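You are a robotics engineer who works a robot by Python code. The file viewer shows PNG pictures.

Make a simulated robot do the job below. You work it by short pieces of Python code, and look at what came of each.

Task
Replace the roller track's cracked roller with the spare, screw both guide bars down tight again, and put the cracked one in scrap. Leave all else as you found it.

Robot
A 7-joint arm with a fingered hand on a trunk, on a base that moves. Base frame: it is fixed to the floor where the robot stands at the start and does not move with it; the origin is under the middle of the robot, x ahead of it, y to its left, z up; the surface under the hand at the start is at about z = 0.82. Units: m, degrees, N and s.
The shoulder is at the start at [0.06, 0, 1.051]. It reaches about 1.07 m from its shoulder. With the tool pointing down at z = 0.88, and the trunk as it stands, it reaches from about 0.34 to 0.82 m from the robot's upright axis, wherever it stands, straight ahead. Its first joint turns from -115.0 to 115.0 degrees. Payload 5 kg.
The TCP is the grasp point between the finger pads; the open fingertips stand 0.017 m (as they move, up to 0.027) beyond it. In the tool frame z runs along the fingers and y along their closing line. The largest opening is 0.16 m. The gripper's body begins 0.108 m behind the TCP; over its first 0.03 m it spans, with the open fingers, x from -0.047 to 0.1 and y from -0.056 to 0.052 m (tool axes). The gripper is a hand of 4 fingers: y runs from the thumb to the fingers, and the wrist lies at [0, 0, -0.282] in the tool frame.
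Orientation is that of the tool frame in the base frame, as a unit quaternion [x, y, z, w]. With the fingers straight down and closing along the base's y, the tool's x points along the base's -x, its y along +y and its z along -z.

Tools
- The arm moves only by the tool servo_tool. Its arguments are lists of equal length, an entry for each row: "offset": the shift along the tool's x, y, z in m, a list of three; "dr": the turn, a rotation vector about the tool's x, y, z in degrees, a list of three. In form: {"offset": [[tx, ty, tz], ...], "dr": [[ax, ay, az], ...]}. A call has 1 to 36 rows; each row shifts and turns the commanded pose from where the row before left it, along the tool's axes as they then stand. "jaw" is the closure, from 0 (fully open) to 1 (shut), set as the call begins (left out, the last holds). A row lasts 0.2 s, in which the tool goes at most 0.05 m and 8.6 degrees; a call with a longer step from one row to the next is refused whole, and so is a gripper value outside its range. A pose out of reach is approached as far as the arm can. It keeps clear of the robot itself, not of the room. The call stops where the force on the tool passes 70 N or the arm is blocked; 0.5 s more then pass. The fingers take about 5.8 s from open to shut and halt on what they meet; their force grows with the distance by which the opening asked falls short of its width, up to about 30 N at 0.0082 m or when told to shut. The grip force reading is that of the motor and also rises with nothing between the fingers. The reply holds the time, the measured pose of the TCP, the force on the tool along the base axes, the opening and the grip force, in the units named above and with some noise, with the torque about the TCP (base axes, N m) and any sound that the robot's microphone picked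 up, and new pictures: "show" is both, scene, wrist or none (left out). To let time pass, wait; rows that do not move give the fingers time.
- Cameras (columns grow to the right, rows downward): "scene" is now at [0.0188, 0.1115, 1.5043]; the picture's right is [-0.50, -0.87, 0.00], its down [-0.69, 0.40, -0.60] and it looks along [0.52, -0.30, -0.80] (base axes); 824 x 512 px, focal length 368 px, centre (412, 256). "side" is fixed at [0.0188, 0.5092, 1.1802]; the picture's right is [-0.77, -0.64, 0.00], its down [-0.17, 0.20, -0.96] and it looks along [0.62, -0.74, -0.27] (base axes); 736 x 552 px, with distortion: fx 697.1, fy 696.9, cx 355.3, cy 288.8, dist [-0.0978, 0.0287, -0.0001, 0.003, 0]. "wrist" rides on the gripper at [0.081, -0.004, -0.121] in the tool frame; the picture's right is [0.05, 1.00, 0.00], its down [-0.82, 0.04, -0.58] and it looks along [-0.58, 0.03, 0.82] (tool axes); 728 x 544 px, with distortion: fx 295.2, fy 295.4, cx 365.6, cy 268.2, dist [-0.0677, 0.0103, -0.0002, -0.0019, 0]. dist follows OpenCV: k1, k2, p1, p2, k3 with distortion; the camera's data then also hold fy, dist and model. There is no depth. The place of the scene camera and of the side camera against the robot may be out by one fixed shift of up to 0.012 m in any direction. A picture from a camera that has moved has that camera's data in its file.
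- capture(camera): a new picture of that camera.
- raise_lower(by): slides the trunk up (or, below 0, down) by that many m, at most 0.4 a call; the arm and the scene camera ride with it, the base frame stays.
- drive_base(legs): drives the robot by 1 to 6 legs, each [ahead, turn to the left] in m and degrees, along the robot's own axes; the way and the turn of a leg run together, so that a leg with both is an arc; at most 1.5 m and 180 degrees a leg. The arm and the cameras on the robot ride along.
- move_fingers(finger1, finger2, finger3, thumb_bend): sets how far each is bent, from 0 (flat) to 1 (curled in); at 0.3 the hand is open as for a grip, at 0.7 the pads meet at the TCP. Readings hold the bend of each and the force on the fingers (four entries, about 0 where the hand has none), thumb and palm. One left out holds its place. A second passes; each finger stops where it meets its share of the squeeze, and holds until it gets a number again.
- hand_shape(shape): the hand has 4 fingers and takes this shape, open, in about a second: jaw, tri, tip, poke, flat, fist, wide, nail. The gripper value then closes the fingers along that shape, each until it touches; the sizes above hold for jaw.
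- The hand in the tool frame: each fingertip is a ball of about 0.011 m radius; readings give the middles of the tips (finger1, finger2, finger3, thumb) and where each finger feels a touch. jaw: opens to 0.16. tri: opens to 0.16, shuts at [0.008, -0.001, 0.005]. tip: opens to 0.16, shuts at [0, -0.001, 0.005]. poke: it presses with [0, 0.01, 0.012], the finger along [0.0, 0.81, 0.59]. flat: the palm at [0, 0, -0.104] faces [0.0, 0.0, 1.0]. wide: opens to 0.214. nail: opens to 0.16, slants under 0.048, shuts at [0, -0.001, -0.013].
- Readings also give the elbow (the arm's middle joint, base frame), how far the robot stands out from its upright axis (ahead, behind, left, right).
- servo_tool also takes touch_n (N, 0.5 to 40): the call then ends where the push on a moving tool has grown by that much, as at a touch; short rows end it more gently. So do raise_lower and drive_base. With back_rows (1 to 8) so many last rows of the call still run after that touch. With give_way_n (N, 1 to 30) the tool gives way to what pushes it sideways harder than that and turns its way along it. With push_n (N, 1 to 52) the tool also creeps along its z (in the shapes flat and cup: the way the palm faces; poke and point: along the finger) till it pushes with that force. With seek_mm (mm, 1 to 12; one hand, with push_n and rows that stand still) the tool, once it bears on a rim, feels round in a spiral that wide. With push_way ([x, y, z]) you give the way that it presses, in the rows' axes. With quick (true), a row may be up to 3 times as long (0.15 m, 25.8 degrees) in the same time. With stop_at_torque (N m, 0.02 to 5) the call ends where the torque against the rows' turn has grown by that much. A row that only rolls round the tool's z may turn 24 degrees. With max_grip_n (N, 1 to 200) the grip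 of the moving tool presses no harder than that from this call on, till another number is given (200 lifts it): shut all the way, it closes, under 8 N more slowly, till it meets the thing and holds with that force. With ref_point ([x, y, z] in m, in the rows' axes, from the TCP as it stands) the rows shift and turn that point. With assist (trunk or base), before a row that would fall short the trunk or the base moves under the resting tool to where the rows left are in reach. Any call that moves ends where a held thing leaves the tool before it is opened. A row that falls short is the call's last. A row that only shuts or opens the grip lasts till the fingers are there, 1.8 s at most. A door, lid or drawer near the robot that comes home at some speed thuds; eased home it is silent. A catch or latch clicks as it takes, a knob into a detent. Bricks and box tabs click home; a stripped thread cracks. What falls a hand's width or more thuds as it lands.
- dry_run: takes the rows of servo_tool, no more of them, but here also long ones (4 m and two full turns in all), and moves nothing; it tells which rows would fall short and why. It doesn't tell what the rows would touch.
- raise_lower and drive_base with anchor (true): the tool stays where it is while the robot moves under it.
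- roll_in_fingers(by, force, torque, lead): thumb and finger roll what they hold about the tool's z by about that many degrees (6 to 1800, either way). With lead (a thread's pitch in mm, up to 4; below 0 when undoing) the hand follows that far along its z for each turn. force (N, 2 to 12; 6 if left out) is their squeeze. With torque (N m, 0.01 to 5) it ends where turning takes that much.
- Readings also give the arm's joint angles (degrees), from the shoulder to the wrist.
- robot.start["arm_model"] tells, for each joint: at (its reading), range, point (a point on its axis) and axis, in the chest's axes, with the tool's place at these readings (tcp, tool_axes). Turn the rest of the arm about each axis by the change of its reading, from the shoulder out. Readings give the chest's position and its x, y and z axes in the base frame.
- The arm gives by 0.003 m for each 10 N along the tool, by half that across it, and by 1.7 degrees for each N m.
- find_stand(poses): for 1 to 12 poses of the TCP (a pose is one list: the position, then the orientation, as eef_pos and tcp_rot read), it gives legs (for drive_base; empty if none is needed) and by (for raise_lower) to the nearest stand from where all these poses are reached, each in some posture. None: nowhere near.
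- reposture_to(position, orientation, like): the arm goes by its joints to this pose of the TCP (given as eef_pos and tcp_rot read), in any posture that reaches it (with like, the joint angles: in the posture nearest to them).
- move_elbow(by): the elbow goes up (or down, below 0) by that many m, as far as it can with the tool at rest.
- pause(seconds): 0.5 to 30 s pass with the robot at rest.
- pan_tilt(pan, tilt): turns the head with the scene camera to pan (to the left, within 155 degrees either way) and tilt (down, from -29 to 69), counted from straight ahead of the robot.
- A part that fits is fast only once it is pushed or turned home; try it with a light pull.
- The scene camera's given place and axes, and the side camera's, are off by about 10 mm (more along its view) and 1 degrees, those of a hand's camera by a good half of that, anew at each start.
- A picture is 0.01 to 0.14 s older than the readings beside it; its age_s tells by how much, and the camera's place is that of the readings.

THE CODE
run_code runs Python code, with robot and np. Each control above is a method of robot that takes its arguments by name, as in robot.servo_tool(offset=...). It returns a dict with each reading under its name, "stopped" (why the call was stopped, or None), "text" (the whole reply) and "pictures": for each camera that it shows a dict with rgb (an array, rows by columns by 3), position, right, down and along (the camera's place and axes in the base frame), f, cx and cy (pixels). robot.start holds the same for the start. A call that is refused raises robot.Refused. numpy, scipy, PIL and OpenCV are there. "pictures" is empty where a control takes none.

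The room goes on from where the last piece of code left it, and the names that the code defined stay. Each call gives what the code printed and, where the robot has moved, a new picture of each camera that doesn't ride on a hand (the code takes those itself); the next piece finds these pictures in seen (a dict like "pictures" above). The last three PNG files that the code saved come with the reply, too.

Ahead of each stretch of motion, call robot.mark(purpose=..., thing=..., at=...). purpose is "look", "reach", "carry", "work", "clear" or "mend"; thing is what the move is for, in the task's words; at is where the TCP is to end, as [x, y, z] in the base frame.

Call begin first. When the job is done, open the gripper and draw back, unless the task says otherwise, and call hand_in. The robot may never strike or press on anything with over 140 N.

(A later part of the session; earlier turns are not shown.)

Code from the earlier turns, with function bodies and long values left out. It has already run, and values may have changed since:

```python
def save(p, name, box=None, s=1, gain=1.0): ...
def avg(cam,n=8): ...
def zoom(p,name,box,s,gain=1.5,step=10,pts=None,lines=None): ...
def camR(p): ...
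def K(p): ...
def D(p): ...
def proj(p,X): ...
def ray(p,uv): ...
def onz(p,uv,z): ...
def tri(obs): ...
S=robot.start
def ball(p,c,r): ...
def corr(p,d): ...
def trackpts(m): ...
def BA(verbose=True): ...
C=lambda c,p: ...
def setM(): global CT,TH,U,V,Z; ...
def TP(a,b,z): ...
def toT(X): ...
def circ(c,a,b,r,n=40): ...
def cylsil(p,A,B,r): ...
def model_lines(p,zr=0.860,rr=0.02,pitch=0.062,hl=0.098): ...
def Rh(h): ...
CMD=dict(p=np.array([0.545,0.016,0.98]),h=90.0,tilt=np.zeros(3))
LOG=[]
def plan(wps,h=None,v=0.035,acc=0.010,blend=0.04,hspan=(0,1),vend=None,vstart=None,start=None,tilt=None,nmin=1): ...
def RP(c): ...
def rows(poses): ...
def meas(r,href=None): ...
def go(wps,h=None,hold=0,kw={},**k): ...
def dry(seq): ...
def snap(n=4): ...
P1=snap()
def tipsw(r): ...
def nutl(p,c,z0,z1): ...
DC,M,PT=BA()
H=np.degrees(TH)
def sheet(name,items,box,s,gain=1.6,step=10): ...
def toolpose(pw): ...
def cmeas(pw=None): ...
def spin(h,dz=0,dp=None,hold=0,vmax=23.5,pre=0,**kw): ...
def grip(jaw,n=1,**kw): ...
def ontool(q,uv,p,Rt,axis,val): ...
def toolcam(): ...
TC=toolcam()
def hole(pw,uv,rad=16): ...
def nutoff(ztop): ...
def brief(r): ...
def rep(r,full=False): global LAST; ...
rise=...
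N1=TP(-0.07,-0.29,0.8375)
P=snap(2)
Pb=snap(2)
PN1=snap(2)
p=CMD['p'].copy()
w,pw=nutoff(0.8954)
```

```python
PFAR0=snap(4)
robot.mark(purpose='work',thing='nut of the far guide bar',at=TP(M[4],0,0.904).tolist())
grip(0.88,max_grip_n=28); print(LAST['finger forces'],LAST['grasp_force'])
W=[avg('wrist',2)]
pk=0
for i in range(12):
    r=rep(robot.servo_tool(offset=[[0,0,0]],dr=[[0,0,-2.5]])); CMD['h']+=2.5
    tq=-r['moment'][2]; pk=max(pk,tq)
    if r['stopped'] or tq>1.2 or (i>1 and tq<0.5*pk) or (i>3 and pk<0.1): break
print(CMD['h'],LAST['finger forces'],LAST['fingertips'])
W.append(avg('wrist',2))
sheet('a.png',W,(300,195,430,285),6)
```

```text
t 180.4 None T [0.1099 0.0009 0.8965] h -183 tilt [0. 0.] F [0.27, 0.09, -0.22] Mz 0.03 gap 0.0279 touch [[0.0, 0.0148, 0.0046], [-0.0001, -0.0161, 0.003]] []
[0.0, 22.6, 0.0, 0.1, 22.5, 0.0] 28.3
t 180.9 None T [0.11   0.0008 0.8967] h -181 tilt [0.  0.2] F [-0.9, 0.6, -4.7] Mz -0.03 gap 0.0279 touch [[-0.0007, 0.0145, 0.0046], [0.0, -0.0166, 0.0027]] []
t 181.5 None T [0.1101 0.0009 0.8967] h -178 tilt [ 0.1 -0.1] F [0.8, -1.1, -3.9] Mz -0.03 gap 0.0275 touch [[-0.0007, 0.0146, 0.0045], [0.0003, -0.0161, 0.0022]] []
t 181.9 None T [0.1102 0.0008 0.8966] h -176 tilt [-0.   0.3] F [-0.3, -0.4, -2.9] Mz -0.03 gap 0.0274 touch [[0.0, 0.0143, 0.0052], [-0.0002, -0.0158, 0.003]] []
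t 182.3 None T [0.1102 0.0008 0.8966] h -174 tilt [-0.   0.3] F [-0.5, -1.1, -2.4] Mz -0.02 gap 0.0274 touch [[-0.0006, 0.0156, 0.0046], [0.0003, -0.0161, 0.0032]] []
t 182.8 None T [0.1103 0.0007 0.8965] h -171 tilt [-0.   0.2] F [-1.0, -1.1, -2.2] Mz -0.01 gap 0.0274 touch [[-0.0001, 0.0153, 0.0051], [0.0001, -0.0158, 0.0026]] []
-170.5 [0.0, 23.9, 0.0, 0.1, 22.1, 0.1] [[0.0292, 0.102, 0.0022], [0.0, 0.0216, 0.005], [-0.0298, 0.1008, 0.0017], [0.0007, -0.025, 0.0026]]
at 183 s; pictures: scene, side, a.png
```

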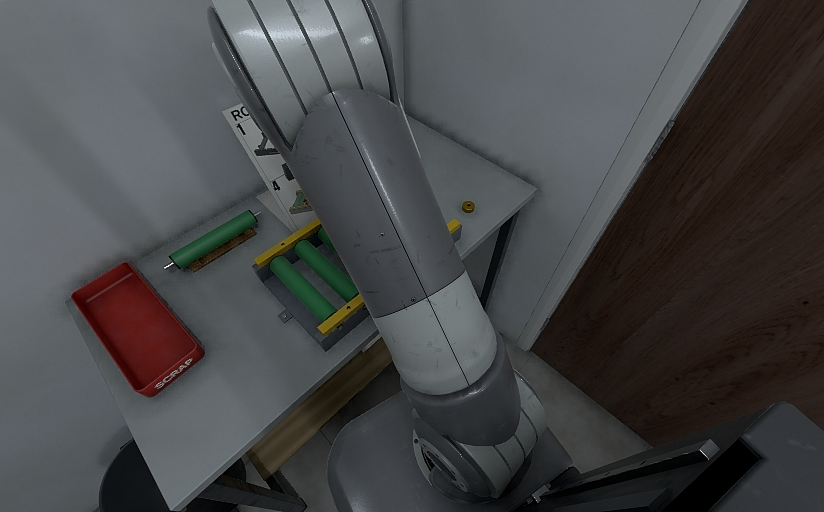

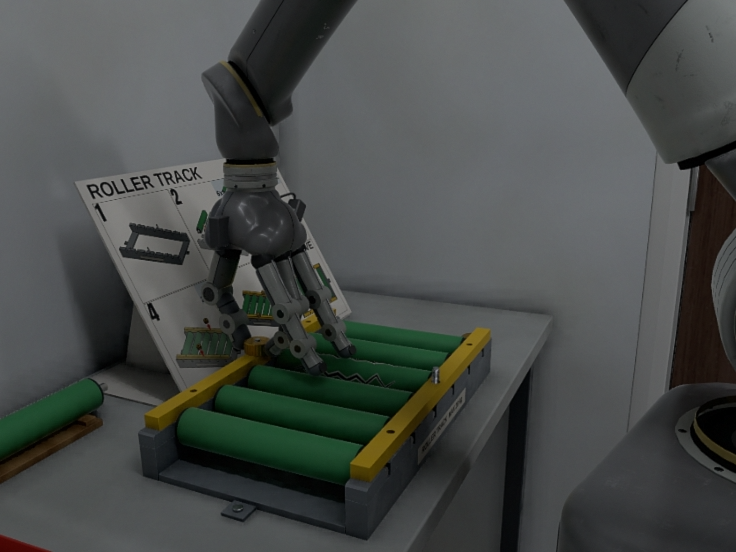

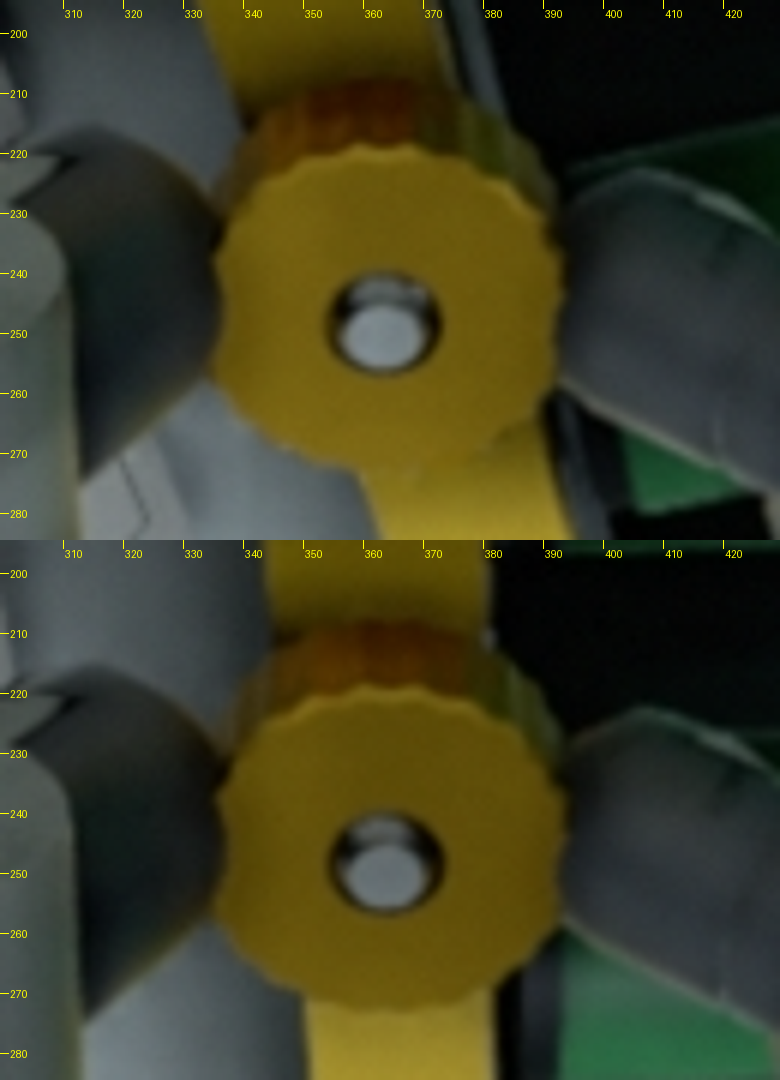

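```python
spin(-130,dz=0.0,vmax=12,stop_at_torque=0.4)
turned=53.0
def zfix(zt): return float(np.clip(zt-0.5*(LAST['eef_pos'][2]+CMD['p'][2]),-0.01,0.01))
for i in range(5):
    spin(-195,dz=zfix(0.9035),pre=1,jaw=0.74,max_grip_n=10)
    if LAST['stopped']: break
    w,pw=nutoff(0.8954+turned/360*0.00125); w=np.clip(w,-0.003,0.003)
    spin(-60,dz=max(0.0002,0.9033-LAST['eef_pos'][2]),dp=0.6*w,pre=1,jaw=0.86,stop_at_torque=0.4); turned+=135
    if LAST['stopped']: break
P=snap(3); rise=turned/360*0.00125; print(turned,LAST['joint angles'],[toT(t) for t in tipsw(LAST)])
sheet('a.png',[PFAR0['side'],(P['side'],nutl(C('side',P['side']),PT['fs'],0.8814+rise,0.8954+rise)),P['side']],(235,320,280,365),10)
zoom(P['wrist'],'b.png',(0,0,728,544),1.8,1.5,40)
```

```text
t 184.1 None T [0.1104 0.0007 0.8967] h -130 tilt [-0.1  0.1] F [3.4, -0.9, -0.6] Mz -0.01 gap 0.0274 touch [[-0.0001, 0.0148, 0.0052], [0.0003, -0.0163, 0.0032]] []
Traceback (most recent call last):
  File "code30", line 6, in <module>
    spin(-195,dz=zfix(0.9035),pre=1,jaw=0.74,max_grip_n=10)
    ~~~~^^^^^^^^^^^^^^^^^^^^^^^^^^^^^^^^^^^^^^^^^^^^^^^^^^^
  File "code15", line 12, in spin
    r=robot.servo_tool(offset=[[0,0,0]]*pre+off+[[0,0,0]]*hold,dr=[[0,0,0]]*pre+dr+[[0,0,0]]*hold,**kw)
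Refused: row 3 steps farther than a row can; nothing moved
at 184 s; pictures: scene, side
```

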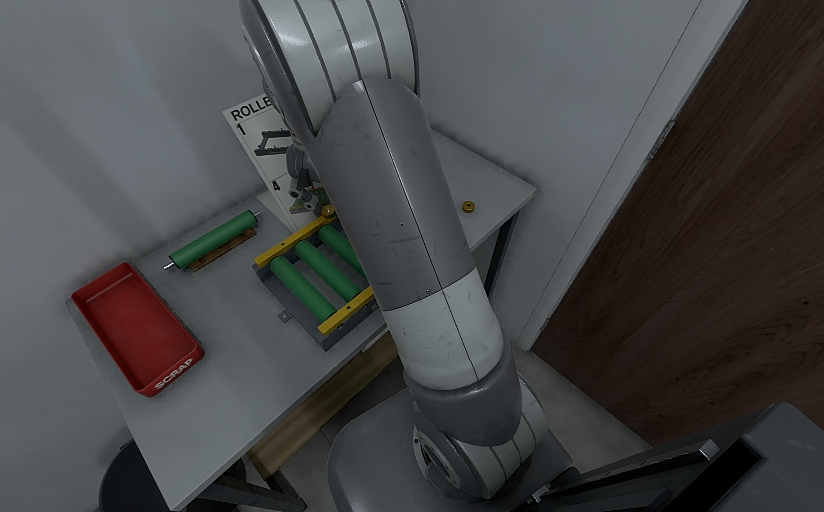

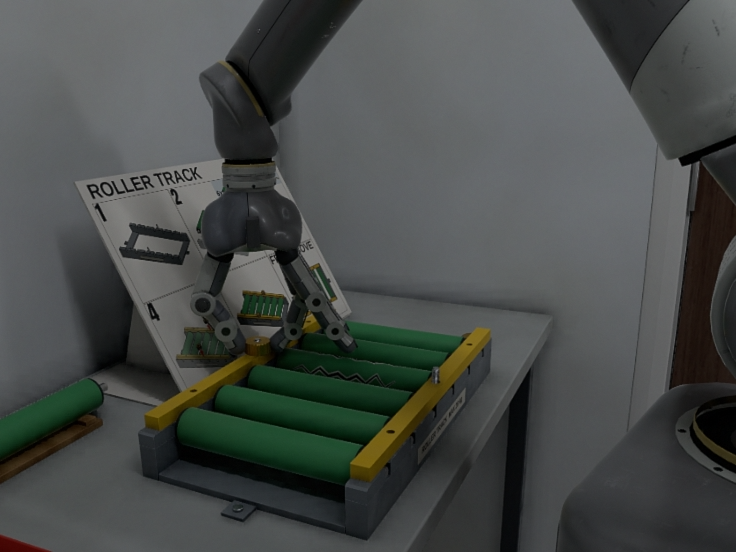

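```python
def spin(h,dz=0,dp=None,hold=0,vmax=23.5,pre=0,**kw):
    dh=h-CMD['h']; n=2; d=dz*Z+(0 if dp is None else np.array(dp))
    while True:
        w=np.ones(n); w[0]=w[-1]=0.5
        a=abs(dh)/w.sum()
        if a<=vmax and (a<=8.5 or np.linalg.norm(d)/w.sum()<0.0008): break
        n+=1
    f=np.r_[0,np.cumsum(w)/w.sum()]
    poses=[dict(p=CMD['p']+d*x,h=CMD['h']+dh*x,tilt=CMD['tilt']) for x in f]
    off,dr=rows(poses); dr=[[0,0,a[2]] for a in dr]
    r=robot.servo_tool(offset=[[0,0,0]]*pre+off+[[0,0,0]]*hold,dr=[[0,0,0]]*pre+dr+[[0,0,0]]*hold,**kw)
    if r['stopped']:
        m=meas(r,href=CMD['h']+dh/2); x=np.clip((m['h']-CMD['h'])/dh,0,1); CMD.update(p=CMD['p']+d*x,h=m['h'])
    else: CMD.update(poses[-1])
    return rep(r)
def zfix(zt): return float(np.clip(zt-LAST['eef_pos'][2],-0.01,0.01))
for i in range(5):
    spin(-195,dz=zfix(0.9035)*(1 if i==0 else 0.6),pre=1,jaw=0.74,max_grip_n=10)
    if LAST['stopped']: break
    w,pw=nutoff(0.8954+turned/360*0.00125); w=np.clip(w,-0.003,0.003)
    spin(-60,dz=max(0.0002,0.9033-LAST['eef_pos'][2]),dp=0.6*w,pre=1,jaw=0.86,stop_at_torque=0.4); turned+=135
    if LAST['stopped']: break
P=snap(3); rise=turned/360*0.00125; print(turned,LAST['joint angles'],[toT(t) for t in tipsw(LAST)])
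sheet('a.png',[PFAR0['side'],(P['side'],nutl(C('side',P['side']),PT['fs'],0.8814+rise,0.8954+rise)),P['side']],(235,320,280,365),10)
zoom(P['wrist'],'b.png',(0,0,728,544),1.8,1.5,40)
```

```text
t 187.9 None T [0.11   0.0016 0.9028] h -195 tilt [ 0.3 -0. ] F [0.4, -0.1, -0.2] Mz -0.01 gap 0.0423 touch [] []
   hole [364.  239.8] area 234 zt 0.0079 world off mm [-0.  -0.6  0. ]
t 190.7 None T [0.1094 0.     0.9044] h -60 tilt [ 0.1 -0.2] F [2.1, -0.9, 2.8] Mz -0.05 gap 0.027 touch [[-0.0009, 0.0153, 0.0084], [0.0011, -0.0162, 0.0079]] []
t 193.8 None T [0.1099 0.0018 0.904 ] h -195 tilt [ 0.3 -0.2] F [0.8, -0.1, -0.5] Mz -0.02 gap 0.0418 touch [] []
   hole [363.9 241.8] area 229 zt 0.0080 world off mm [0.3 0.5 0. ]
t 196.6 None T [0.1109 0.0019 0.9048] h -60 tilt [0.1 0.3] F [-0.1, -1.1, 2.6] Mz -0.02 gap 0.0265 touch [[0.0011, 0.0151, 0.0071], [-0.0012, -0.0175, 0.0078]] []
t 199.5 None T [0.1089 0.0012 0.9037] h -195 tilt [0.3 0.2] F [-0.5, 0.4, -0.2] Mz 0.0 gap 0.0421 touch [] []
   hole [363.8 241.6] area 216 zt 0.0079 world off mm [0.3 0.4 0. ]
t 202.4 None T [0.1102 0.0006 0.904 ] h -60 tilt [ 0.3 -0.2] F [2.2, -1.3, 1.4] Mz -0.02 gap 0.027 touch [[-0.001, 0.0149, 0.0058], [-0.0001, -0.0164, 0.007]] []
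t 205.2 None T [0.1094 0.0007 0.9041] h -195 tilt [ 0.2 -0.4] F [0.4, 0.2, 0.0] Mz 0.04 gap 0.0404 touch [] []
   hole [363.6 242.6] area 212 zt 0.0077 world off mm [0.5 0.8 0. ]
t 208.0 None T [ 0.1116 -0.      0.9042] h -60 tilt [ 0.3 -0.2] F [0.2, 0.6, -0.5] Mz -0.02 gap 0.0273 touch [[-0.0003, 0.0166, 0.0055], [-0.0012, -0.0163, 0.0062]] []
t 210.9 None T [0.1109 0.0023 0.9032] h -195 tilt [ 0.2 -0.3] F [0.3, 0.8, -0.9] Mz -0.03 gap 0.0406 touch [] []
   hole [363.8 240.9] area 200 zt 0.0067 world off mm [ 0.  -0.8  0. ]
t 213.6 None T [0.111  0.0014 0.9028] h -60 tilt [ 0.1 -0.2] F [-0.9, -1.5, 0.4] Mz -0.01 gap 0.027 touch [[-0.0005, 0.0155, 0.0062], [0.0006, -0.0145, 0.0049]] []
728.0 [1.7, 25.9, 0.0, 99.7, -17.1, 63.5, 40.8] [array([ 0.1645, -0.0822,  0.8994]), array([ 0.1172, -0.0211,  0.8969]), array([ 0.1107, -0.1105,  0.9042]), array([0.1041, 0.0252, 0.898 ])]
at 214 s; pictures: scene, side, a.png, b.png
```

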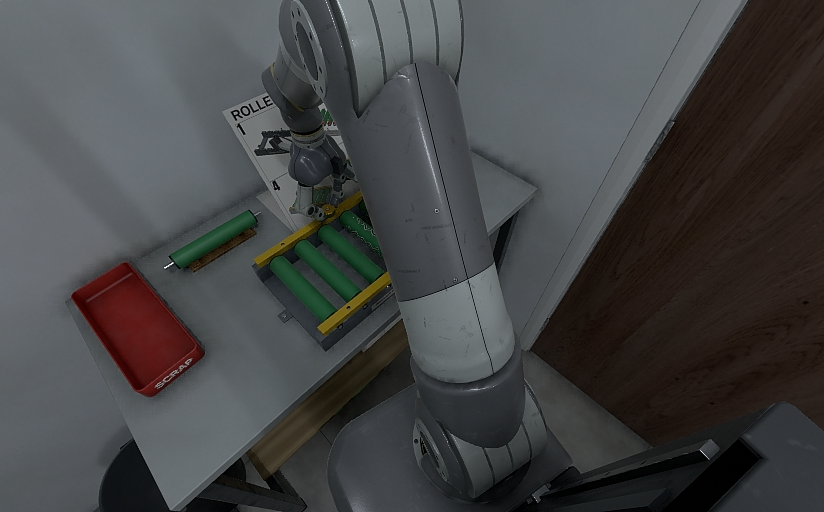

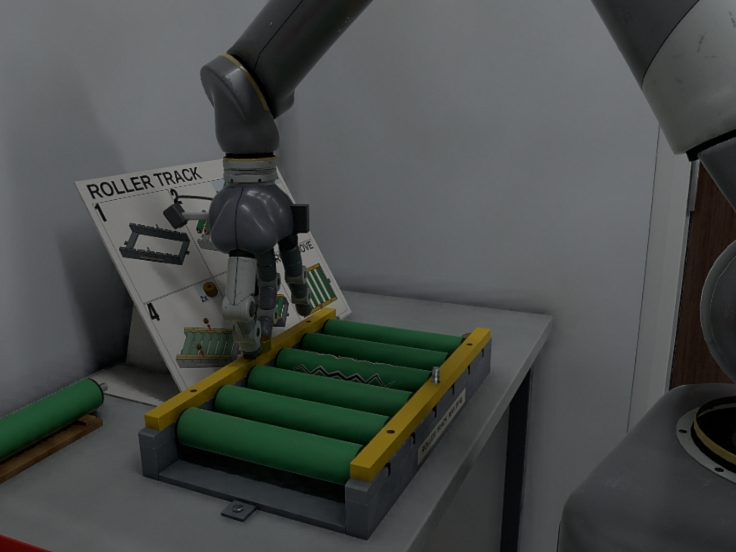

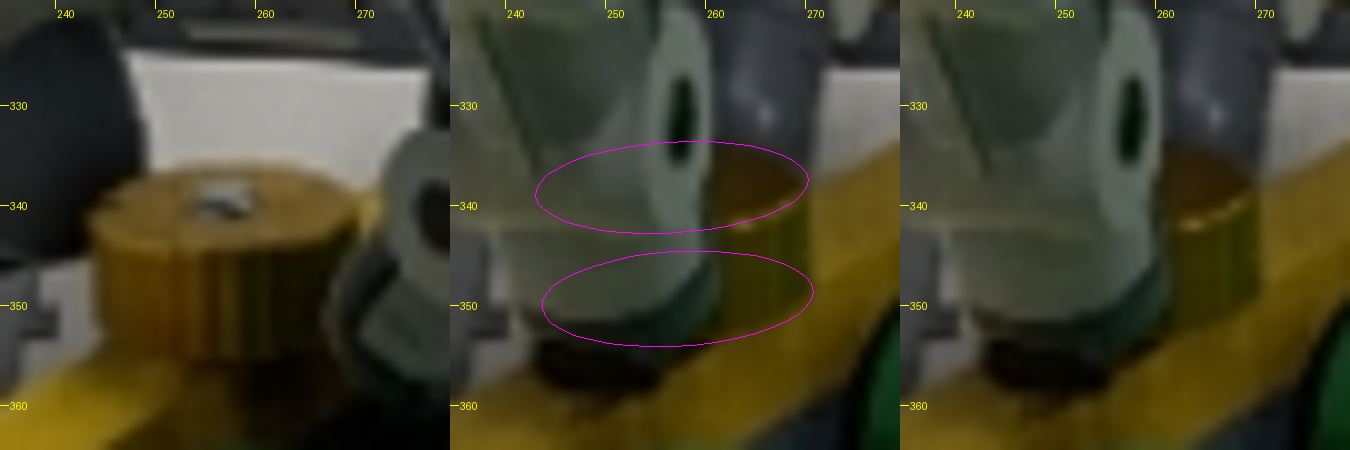

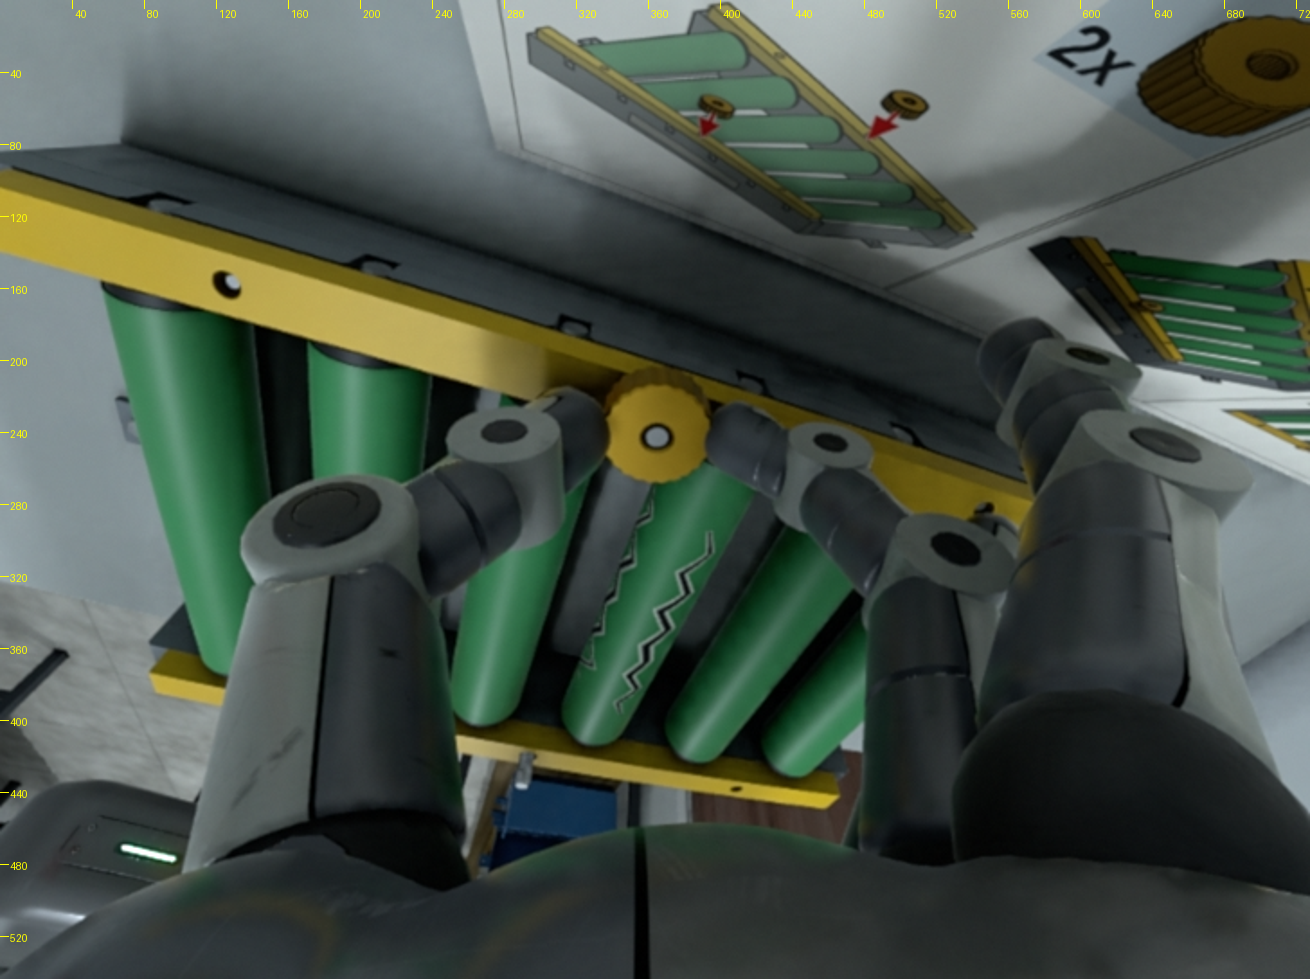

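```python
PS=[]
for i in range(5):
    spin(-195,dz=zfix(0.9035)*0.6,pre=1,jaw=0.74)
    if LAST['stopped']: break
    w,pw=nutoff(0.8954+turned/360*0.00125); w=np.clip(w,-0.003,0.003); PS.append(avg('side',3))
    spin(-60,dz=max(0.0003,0.9033-LAST['eef_pos'][2]),dp=0.6*w,pre=1,jaw=0.86,stop_at_torque=0.4); turned+=135
    if LAST['stopped']: break
else:
    spin(-195,dz=zfix(0.9028),pre=1,jaw=0.74)
    w,pw=nutoff(0.8954+turned/360*0.00125); PS.append(avg('side',3))
rise=turned/360*0.00125; print(turned)
sheet('a.png',[PS[0],PS[-3],PS[-2],(PS[-1],nutl(C('side',P['side']),PT['fs'],0.8814+rise,0.8954+rise))],(239,322,274,362),10)
```

```text
t 216.5 None T [0.111  0.0002 0.9042] h -195 tilt [ 0.2 -0.1] F [0.4, -0.7, -0.1] Mz 0.02 gap 0.0414 touch [] []
   hole [364.8 242.8] area 200 zt 0.0067 world off mm [-0.2  0.4  0. ]
t 219.4 None T [0.1112 0.0005 0.9041] h -60 tilt [ 0.1 -0.3] F [1.5, 1.1, 0.0] Mz -0.02 gap 0.0289 touch [[0.0001, 0.0152, 0.0064], [-0.0006, -0.0156, 0.0045]] []
t 222.2 None T [0.1102 0.0019 0.9032] h -195 tilt [-0.  -0.2] F [-0.2, -0.3, 0.0] Mz 0.01 gap 0.0426 touch [] []
   hole [363.8 242.5] area 205 zt 0.0052 world off mm [ 0.1 -0.7  0. ]
t 225.0 None T [0.1104 0.0017 0.9032] h -60 tilt [-0.2 -0.3] F [1.2, 1.8, 0.9] Mz -0.02 gap 0.028 touch [[0.0004, 0.0157, 0.0056], [-0.0004, -0.0144, 0.0039]] []
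t 227.9 None T [0.1098 0.0008 0.905 ] h -196 tilt [-0.1 -0.1] F [0.2, -0.2, 1.0] Mz 0.01 gap 0.0418 touch [] []
   hole [363.7 243.5] area 204 zt 0.0061 world off mm [0.3 0.4 0. ]
t 230.7 None T [0.1104 0.0016 0.9036] h -60 tilt [-0.1 -0.4] F [0.6, 2.9, 1.3] Mz -0.02 gap 0.0278 touch [[-0.0012, 0.0162, 0.0057], [0.001, -0.0165, 0.0043]] []
t 233.6 None T [ 0.1099 -0.      0.9042] h -195 tilt [ 0.  -0.3] F [0.2, -0.5, 1.0] Mz -0.01 gap 0.0405 touch [] []
   hole [365.2 244.8] area 212 zt 0.0048 world off mm [-0.4  0.6  0. ]
t 236.3 None T [0.1106 0.0018 0.9037] h -60 tilt [-0.2 -0.2] F [-0.2, 2.8, 0.6] Mz -0.04 gap 0.0269 touch [[-0.0006, 0.016, 0.0066], [0.0001, -0.0153, 0.0042]] []
t 239.1 None T [0.1106 0.0005 0.9037] h -195 tilt [ 0.2 -0. ] F [0.0, -0.1, 0.5] Mz 0.01 gap 0.0409 touch [] []
   hole [365.7 245.8] area 214 zt 0.0029 world off mm [-0.7  0.   0. ]
t 241.7 None T [0.1115 0.0023 0.9031] h -60 tilt [-0.   0.1] F [1.7, 0.6, -0.4] Mz -0.02 gap 0.0283 touch [[-0.0014, 0.0156, 0.0061], [0.0011, -0.0165, 0.0041]] []
t 244.8 None T [0.1093 0.0009 0.9038] h -195 tilt [ 0.2 -0.1] F [0.0, 0.8, 0.3] Mz -0.03 gap 0.0415 touch [] []
   hole [364.  245.5] area 213 zt 0.0026 world off mm [-0.  -0.5  0. ]
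1403.0
at 245 s; pictures: scene, side, a.png
```

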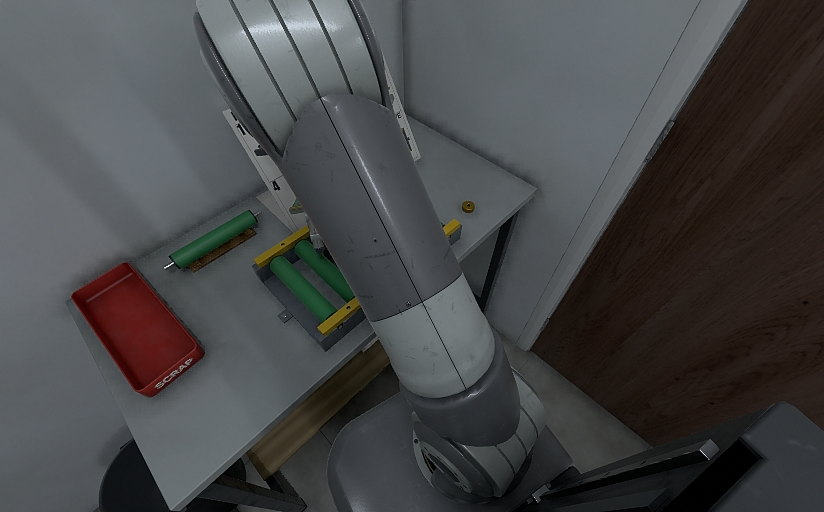

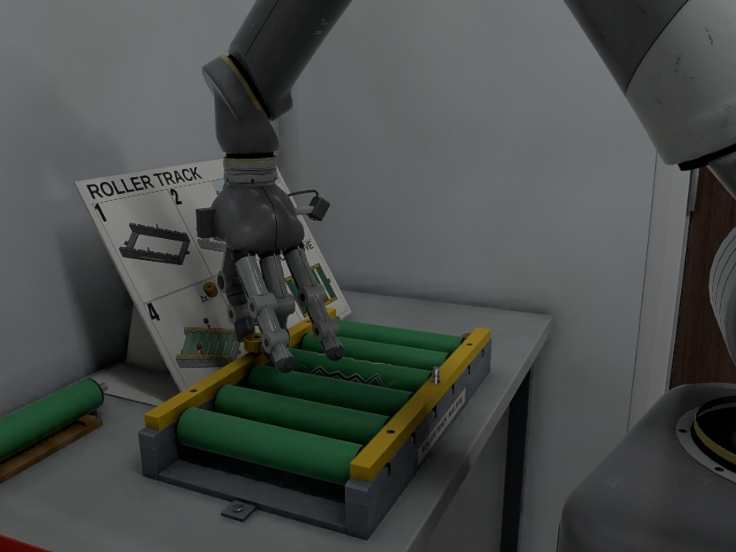

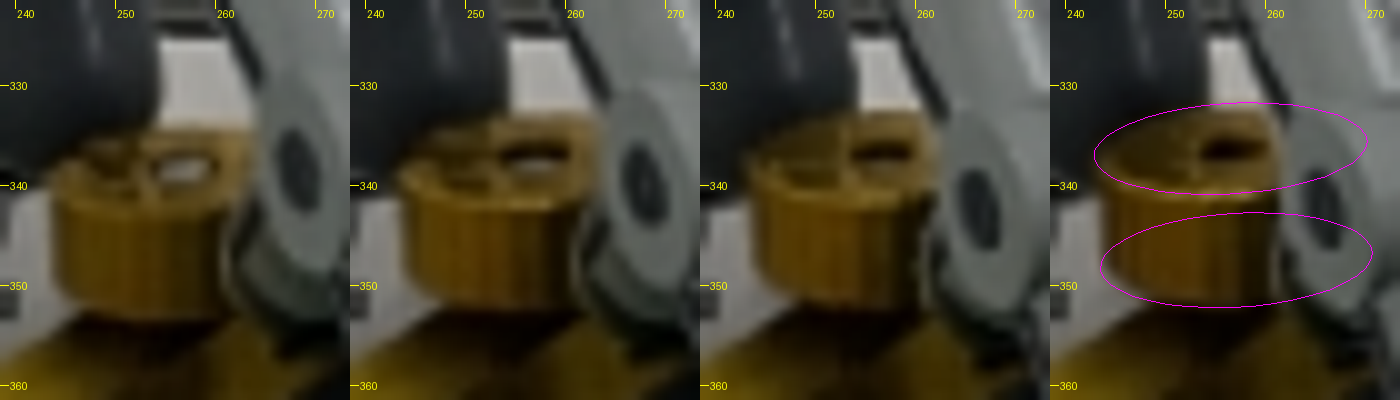

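```python
rep(robot.servo_tool(offset=[[0,0,0.001],[0,0,0]],dr=[[0,0,0]]*2,jaw=0.86,max_grip_n=15)); CMD['p']=CMD['p']-0.001*Z
spin(-115,dz=0.0003,stop_at_torque=0.4)
r=rep(robot.servo_tool(offset=[[0,0,-0.0015]]*9,dr=[[0,0,-2.0]]*9,give_way_n=1.5,touch_n=7))
CMD.update(meas(r))
P=snap(2)
zoom(P['side'],'a.png',(215,295,305,365),9)
zoom(P['wrist'],'b.png',(300,195,430,285),6)
```

```text
t 245.7 None T [0.1104 0.0024 0.9013] h -195 tilt [ 0.3 -0. ] F [-0.5, 0.6, -0.3] Mz -0.02 gap 0.0281 touch [[0.0009, 0.0144, 0.0061], [-0.0008, -0.016, 0.0046]] []
t 247.2 None T [0.1104 0.0027 0.9018] h -115 tilt [-0.3 -0.2] F [-0.3, 0.3, 0.2] Mz -0.01 gap 0.0276 touch [[-0.0006, 0.0155, 0.0062], [-0.001, -0.0163, 0.0045]] []
t 249.3 None T [0.1095 0.0017 0.9163] h -97 tilt [-0.1  0.1] F [-0.7, -0.5, 0.2] Mz 0.02 gap 0.0276 touch [[0.0001, 0.0156, 0.0063], [-0.0007, -0.0163, 0.0046]] []
at 249 s; pictures: scene, side, a.png, b.png
```

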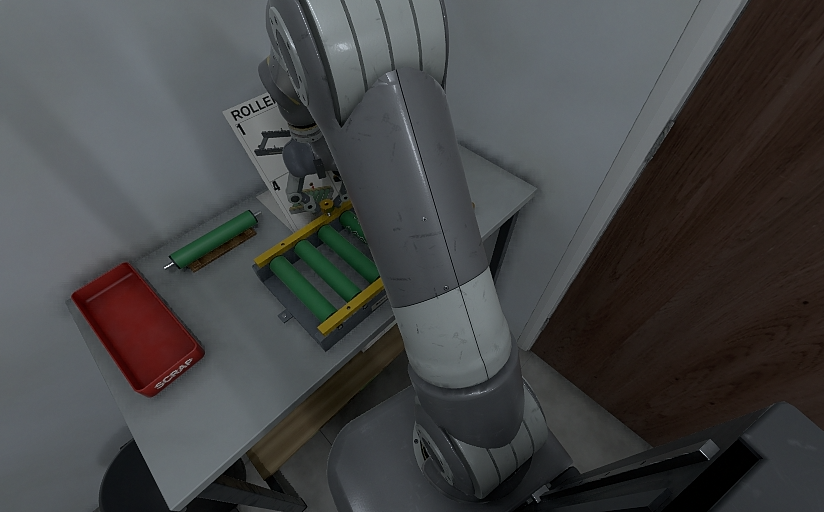

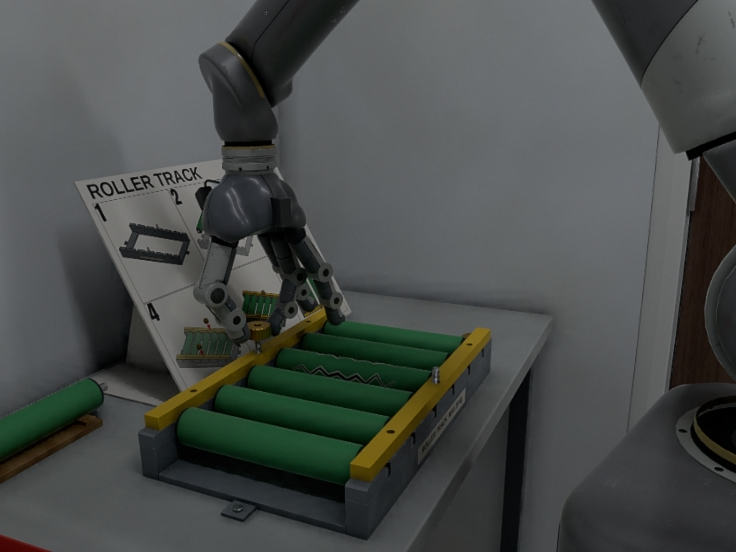

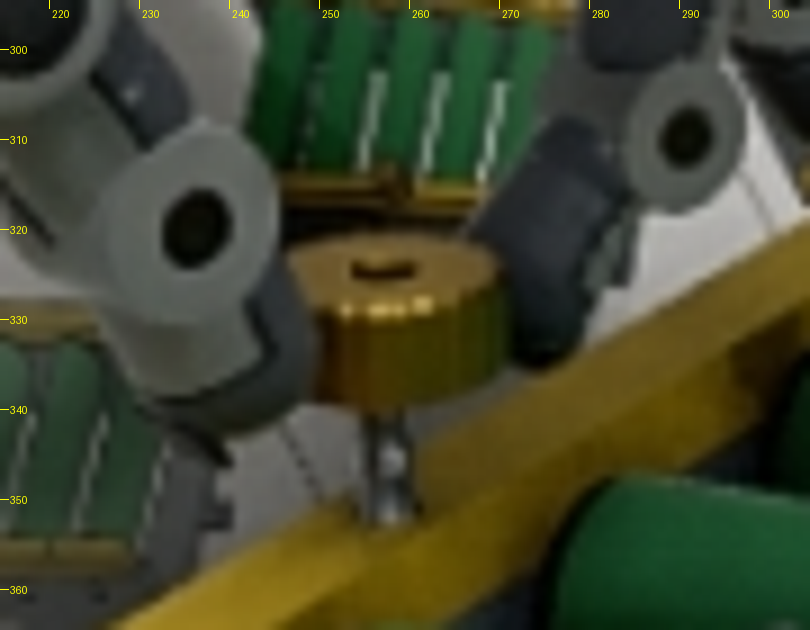

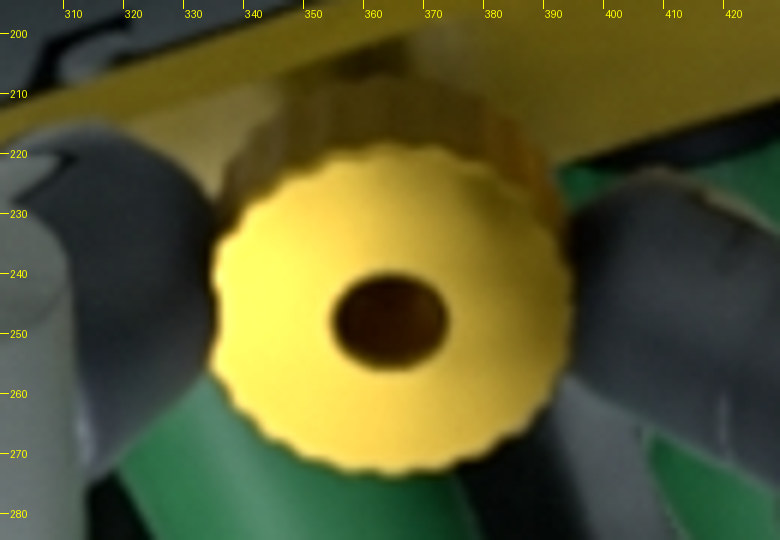

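```python
NUTHELD2=P
N2=TP(0.04,-0.29,0.8362)
robot.mark(purpose='carry',thing='nut of the far guide bar',at=N2.tolist())
p=CMD['p'].copy()
go([[p[0],p[1],0.945],[N2[0],N2[1],0.945],N2+0.005*Z],-97,tilt=[0,0,0],v=0.03,acc=0.006,blend=[0.02,0.04])
if not LAST['stopped']:
    go([N2-0.004*Z],v=0.0012,touch_n=1.5)
    Pb=snap(2)
    if abs(LAST['eef_pos'][2]-0.836)<0.003:
        robot.mark(purpose='clear',thing='nut of the far guide bar',at=(N2+0.1*Z).tolist())
        grip(0.70)
        PN2=snap(2); print(nutoff(0.832)[0]); N2POSE=cmeas(PN2['wrist'])
        sheet('a.png',[Pb['wrist'],PN2['wrist']],(250,180,480,300),4)
```

```text
t 253.6 None T [ 0.0419 -0.2883  0.8389] h -97 tilt [-0.1 -0.3] F [-0.4, 1.0, -0.8] Mz -0.01 gap 0.0276 touch [[-0.0003, 0.0154, 0.0061], [-0.0017, -0.0157, 0.004]] []
t 254.8 stopped in row 3: the force on the tool changed by as much as was asked; the commanded pose now lies on the row's line, as far along as the tool got T [ 0.0421 -0.2885  0.8387] h -97 tilt [-0.  -0.3] F [-0.3, 1.2, 0.4] Mz 0.0 gap 0.028 touch [[0.0001, 0.015, 0.0064], [-0.001, -0.0166, 0.0052]] []
t 256.2 None T [ 0.0401 -0.29    0.8377] h -97 tilt [-0.1 -0.3] F [-0.05, -0.05, 0.59] Mz -0.02 gap 0.0515 touch [[-0.0077, -0.0419, 0.0184]] []
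   hole [363.1 241.5] area 218 zt 0.0065 world off mm [0.5 0.5 0. ]
[0.0005 0.0005 0.    ]
at 256 s; pictures: scene, side, a.png
```

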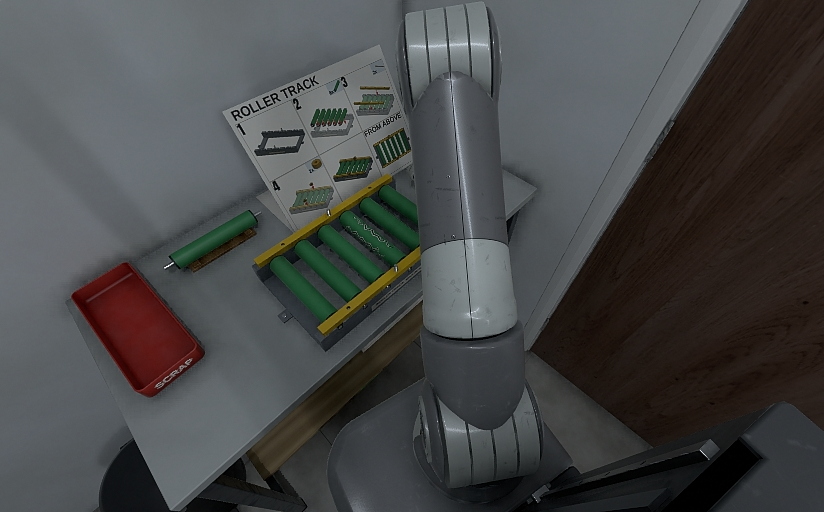

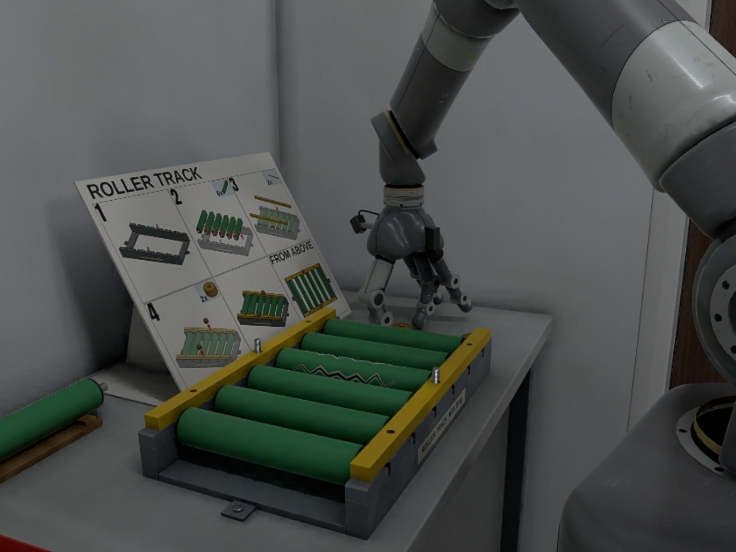

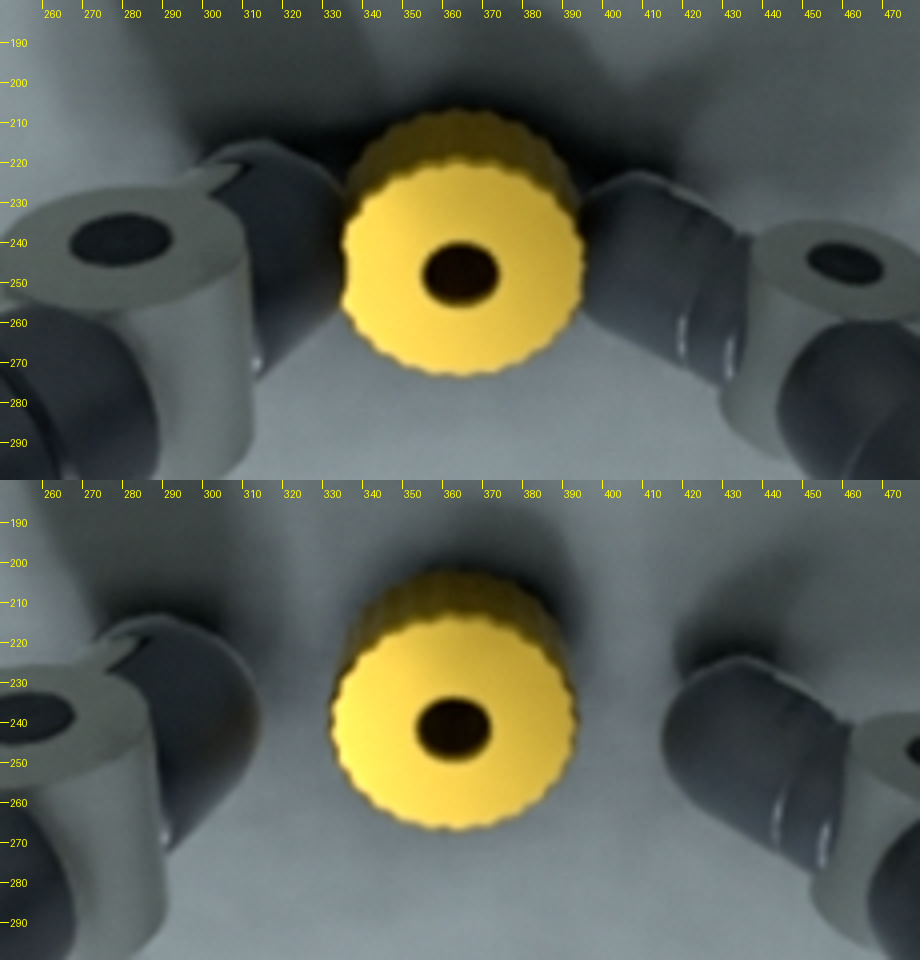

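```python
q=C('wrist',P1['wrist']); print('mount corner',[onz(q,(180,60),z) for z in (0.7,0.8,0.9)])
p=CMD['p'].copy()
robot.mark(purpose='reach',thing='near guide bar',at=TP(-M[4],0,0.883).tolist())
go([[p[0],p[1],0.94],TP(0.02,-0.25,0.95)],-103,v=0.03,acc=0.008,blend=0.03,hspan=(0.3,1))
rep(robot.hand_shape(shape='jaw'))
go([TP(-M[4],0.0005,0.95),TP(-M[4],0.0005,0.915)],H-180,v=0.024,acc=0.006,blend=0.03,hspan=(0,0.88),jaw=0.75)
PB1=snap(3); print(LAST['fingertips'],LAST['joint angles'])
q=C('wrist',PB1['wrist'])
zoom(q,'a.png',(0,0,728,544),1.8,1.5,40,pts=proj(q,[PT[k] for k in ['ns','nhl','nhr','nri','nro']]))
zoom(q,'b.png',(280,160,460,290),6,1.5,10,pts=proj(TC,[[0,0,LAST['eef_pos'][2]-0.8957]]))
```

```text
mount corner [array([ 0.1921, -0.0542,  0.7   ]), array([ 0.2423, -0.0393,  0.8   ]), array([ 0.2926, -0.0244,  0.9   ])]
t 256.8 stopped in row 2: the held thing left the tool; the commanded pose is now the measured one T [ 0.0412 -0.2885  0.8451] h -97 tilt [-0.3 -0.4] F [-0.4, -0.1, 0.1] Mz 0.02 gap 0.0472 touch [] []
t 257.7 None T [ 0.0412 -0.2886  0.8446] h -97 tilt [-0.1 -0.2] F [-0.3, 0.3, 0.2] Mz -0.01 gap 0.1596 touch [] []
t 261.9 None T [-0.1104  0.0015  0.9132] h -165 tilt [-0.4 -0.3] F [-0.1, -0.6, -1.3] Mz 0.0 gap 0.0408 touch [] []
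[[0.03, 0.0301, 0.0063], [0.0001, 0.0296, 0.0057], [-0.0304, 0.0302, 0.0058], [-0.0001, -0.0331, 0.0037]] [-11.7, -1.4, -23.6, 135.3, -15.3, 53.1, 139.8]
at 262 s; pictures: scene, side, a.png, b.png
```

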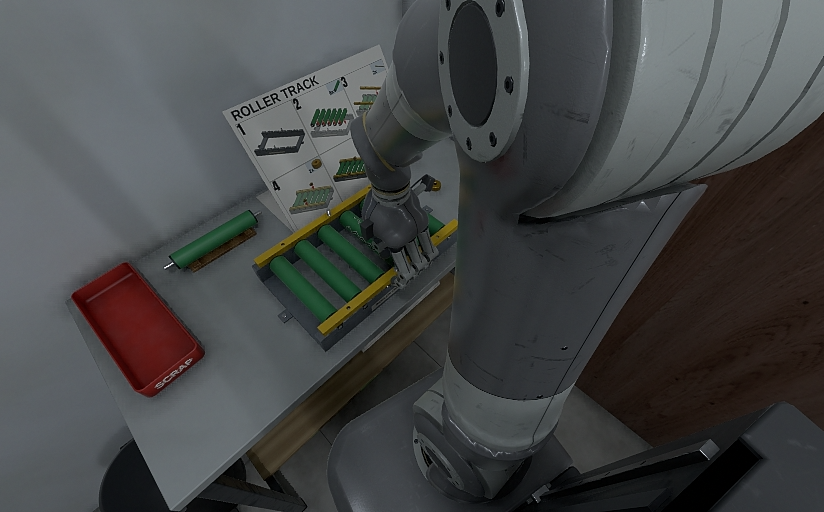

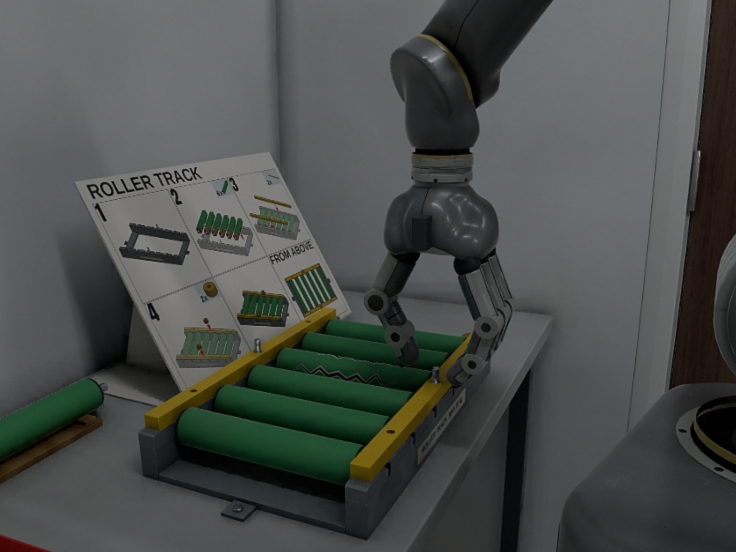

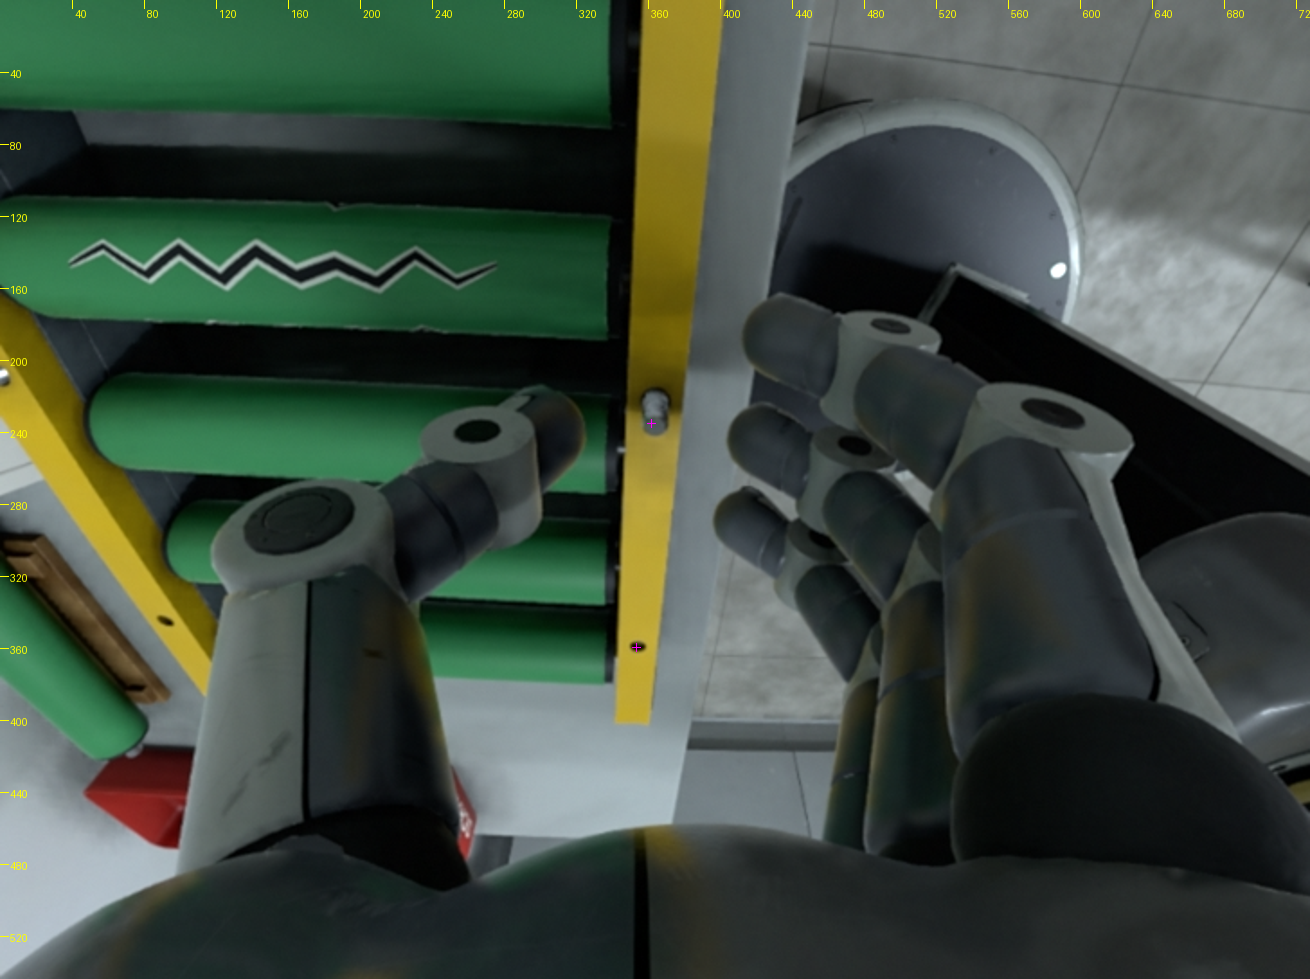

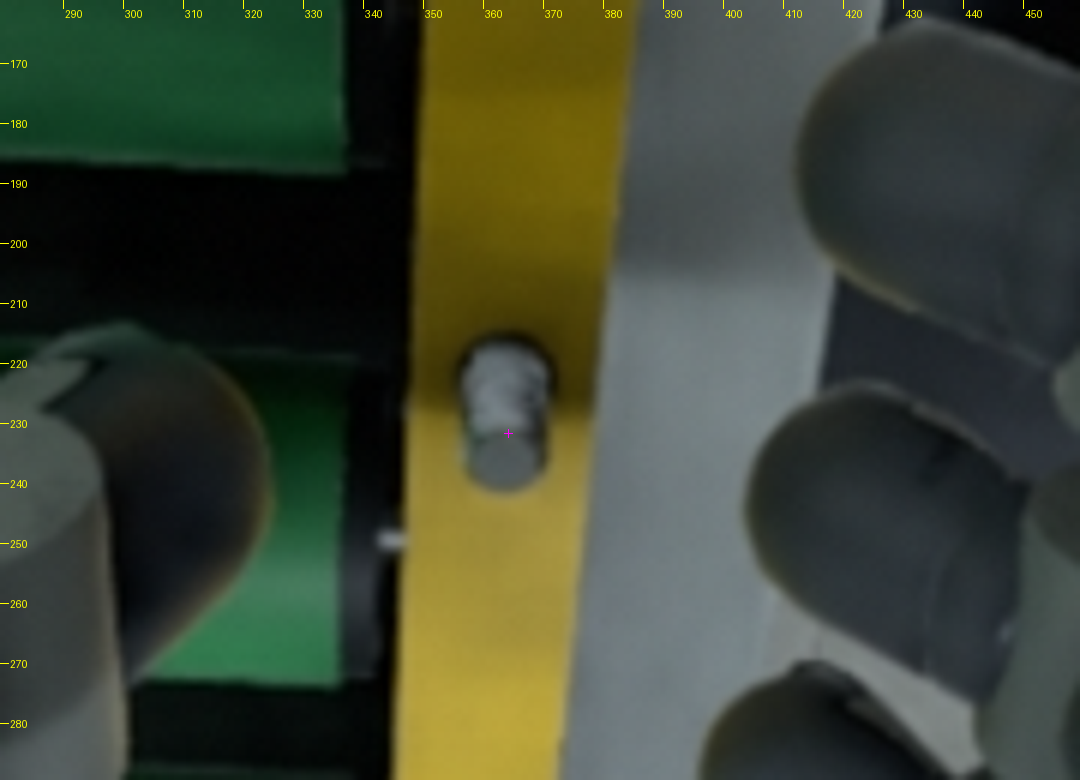

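```python
for l in LOG[-3:]: print([x for x in l['text'].split('\n') if not any(x.startswith(k) for k in S if k!='t')])
sheet('a.png',[PN2['side'],PB1['side']],(290,295,510,375),6)
sheet('b.png',[PN2['side'],PB1['side']],(130,330,420,500),4)
sheet('c.png',[P1['scene'],PB1['scene']],(400,160,475,260),9)
```

```text
['t: 256.8', "joints allow a turn about the tool's z of: [210.0, -240.0]"]
['t: 257.7']
['t: 261.9', "joints allow a turn about the tool's z of: [30.0, -310.0]"]
at 262 s; pictures: a.png, b.png, c.png
```

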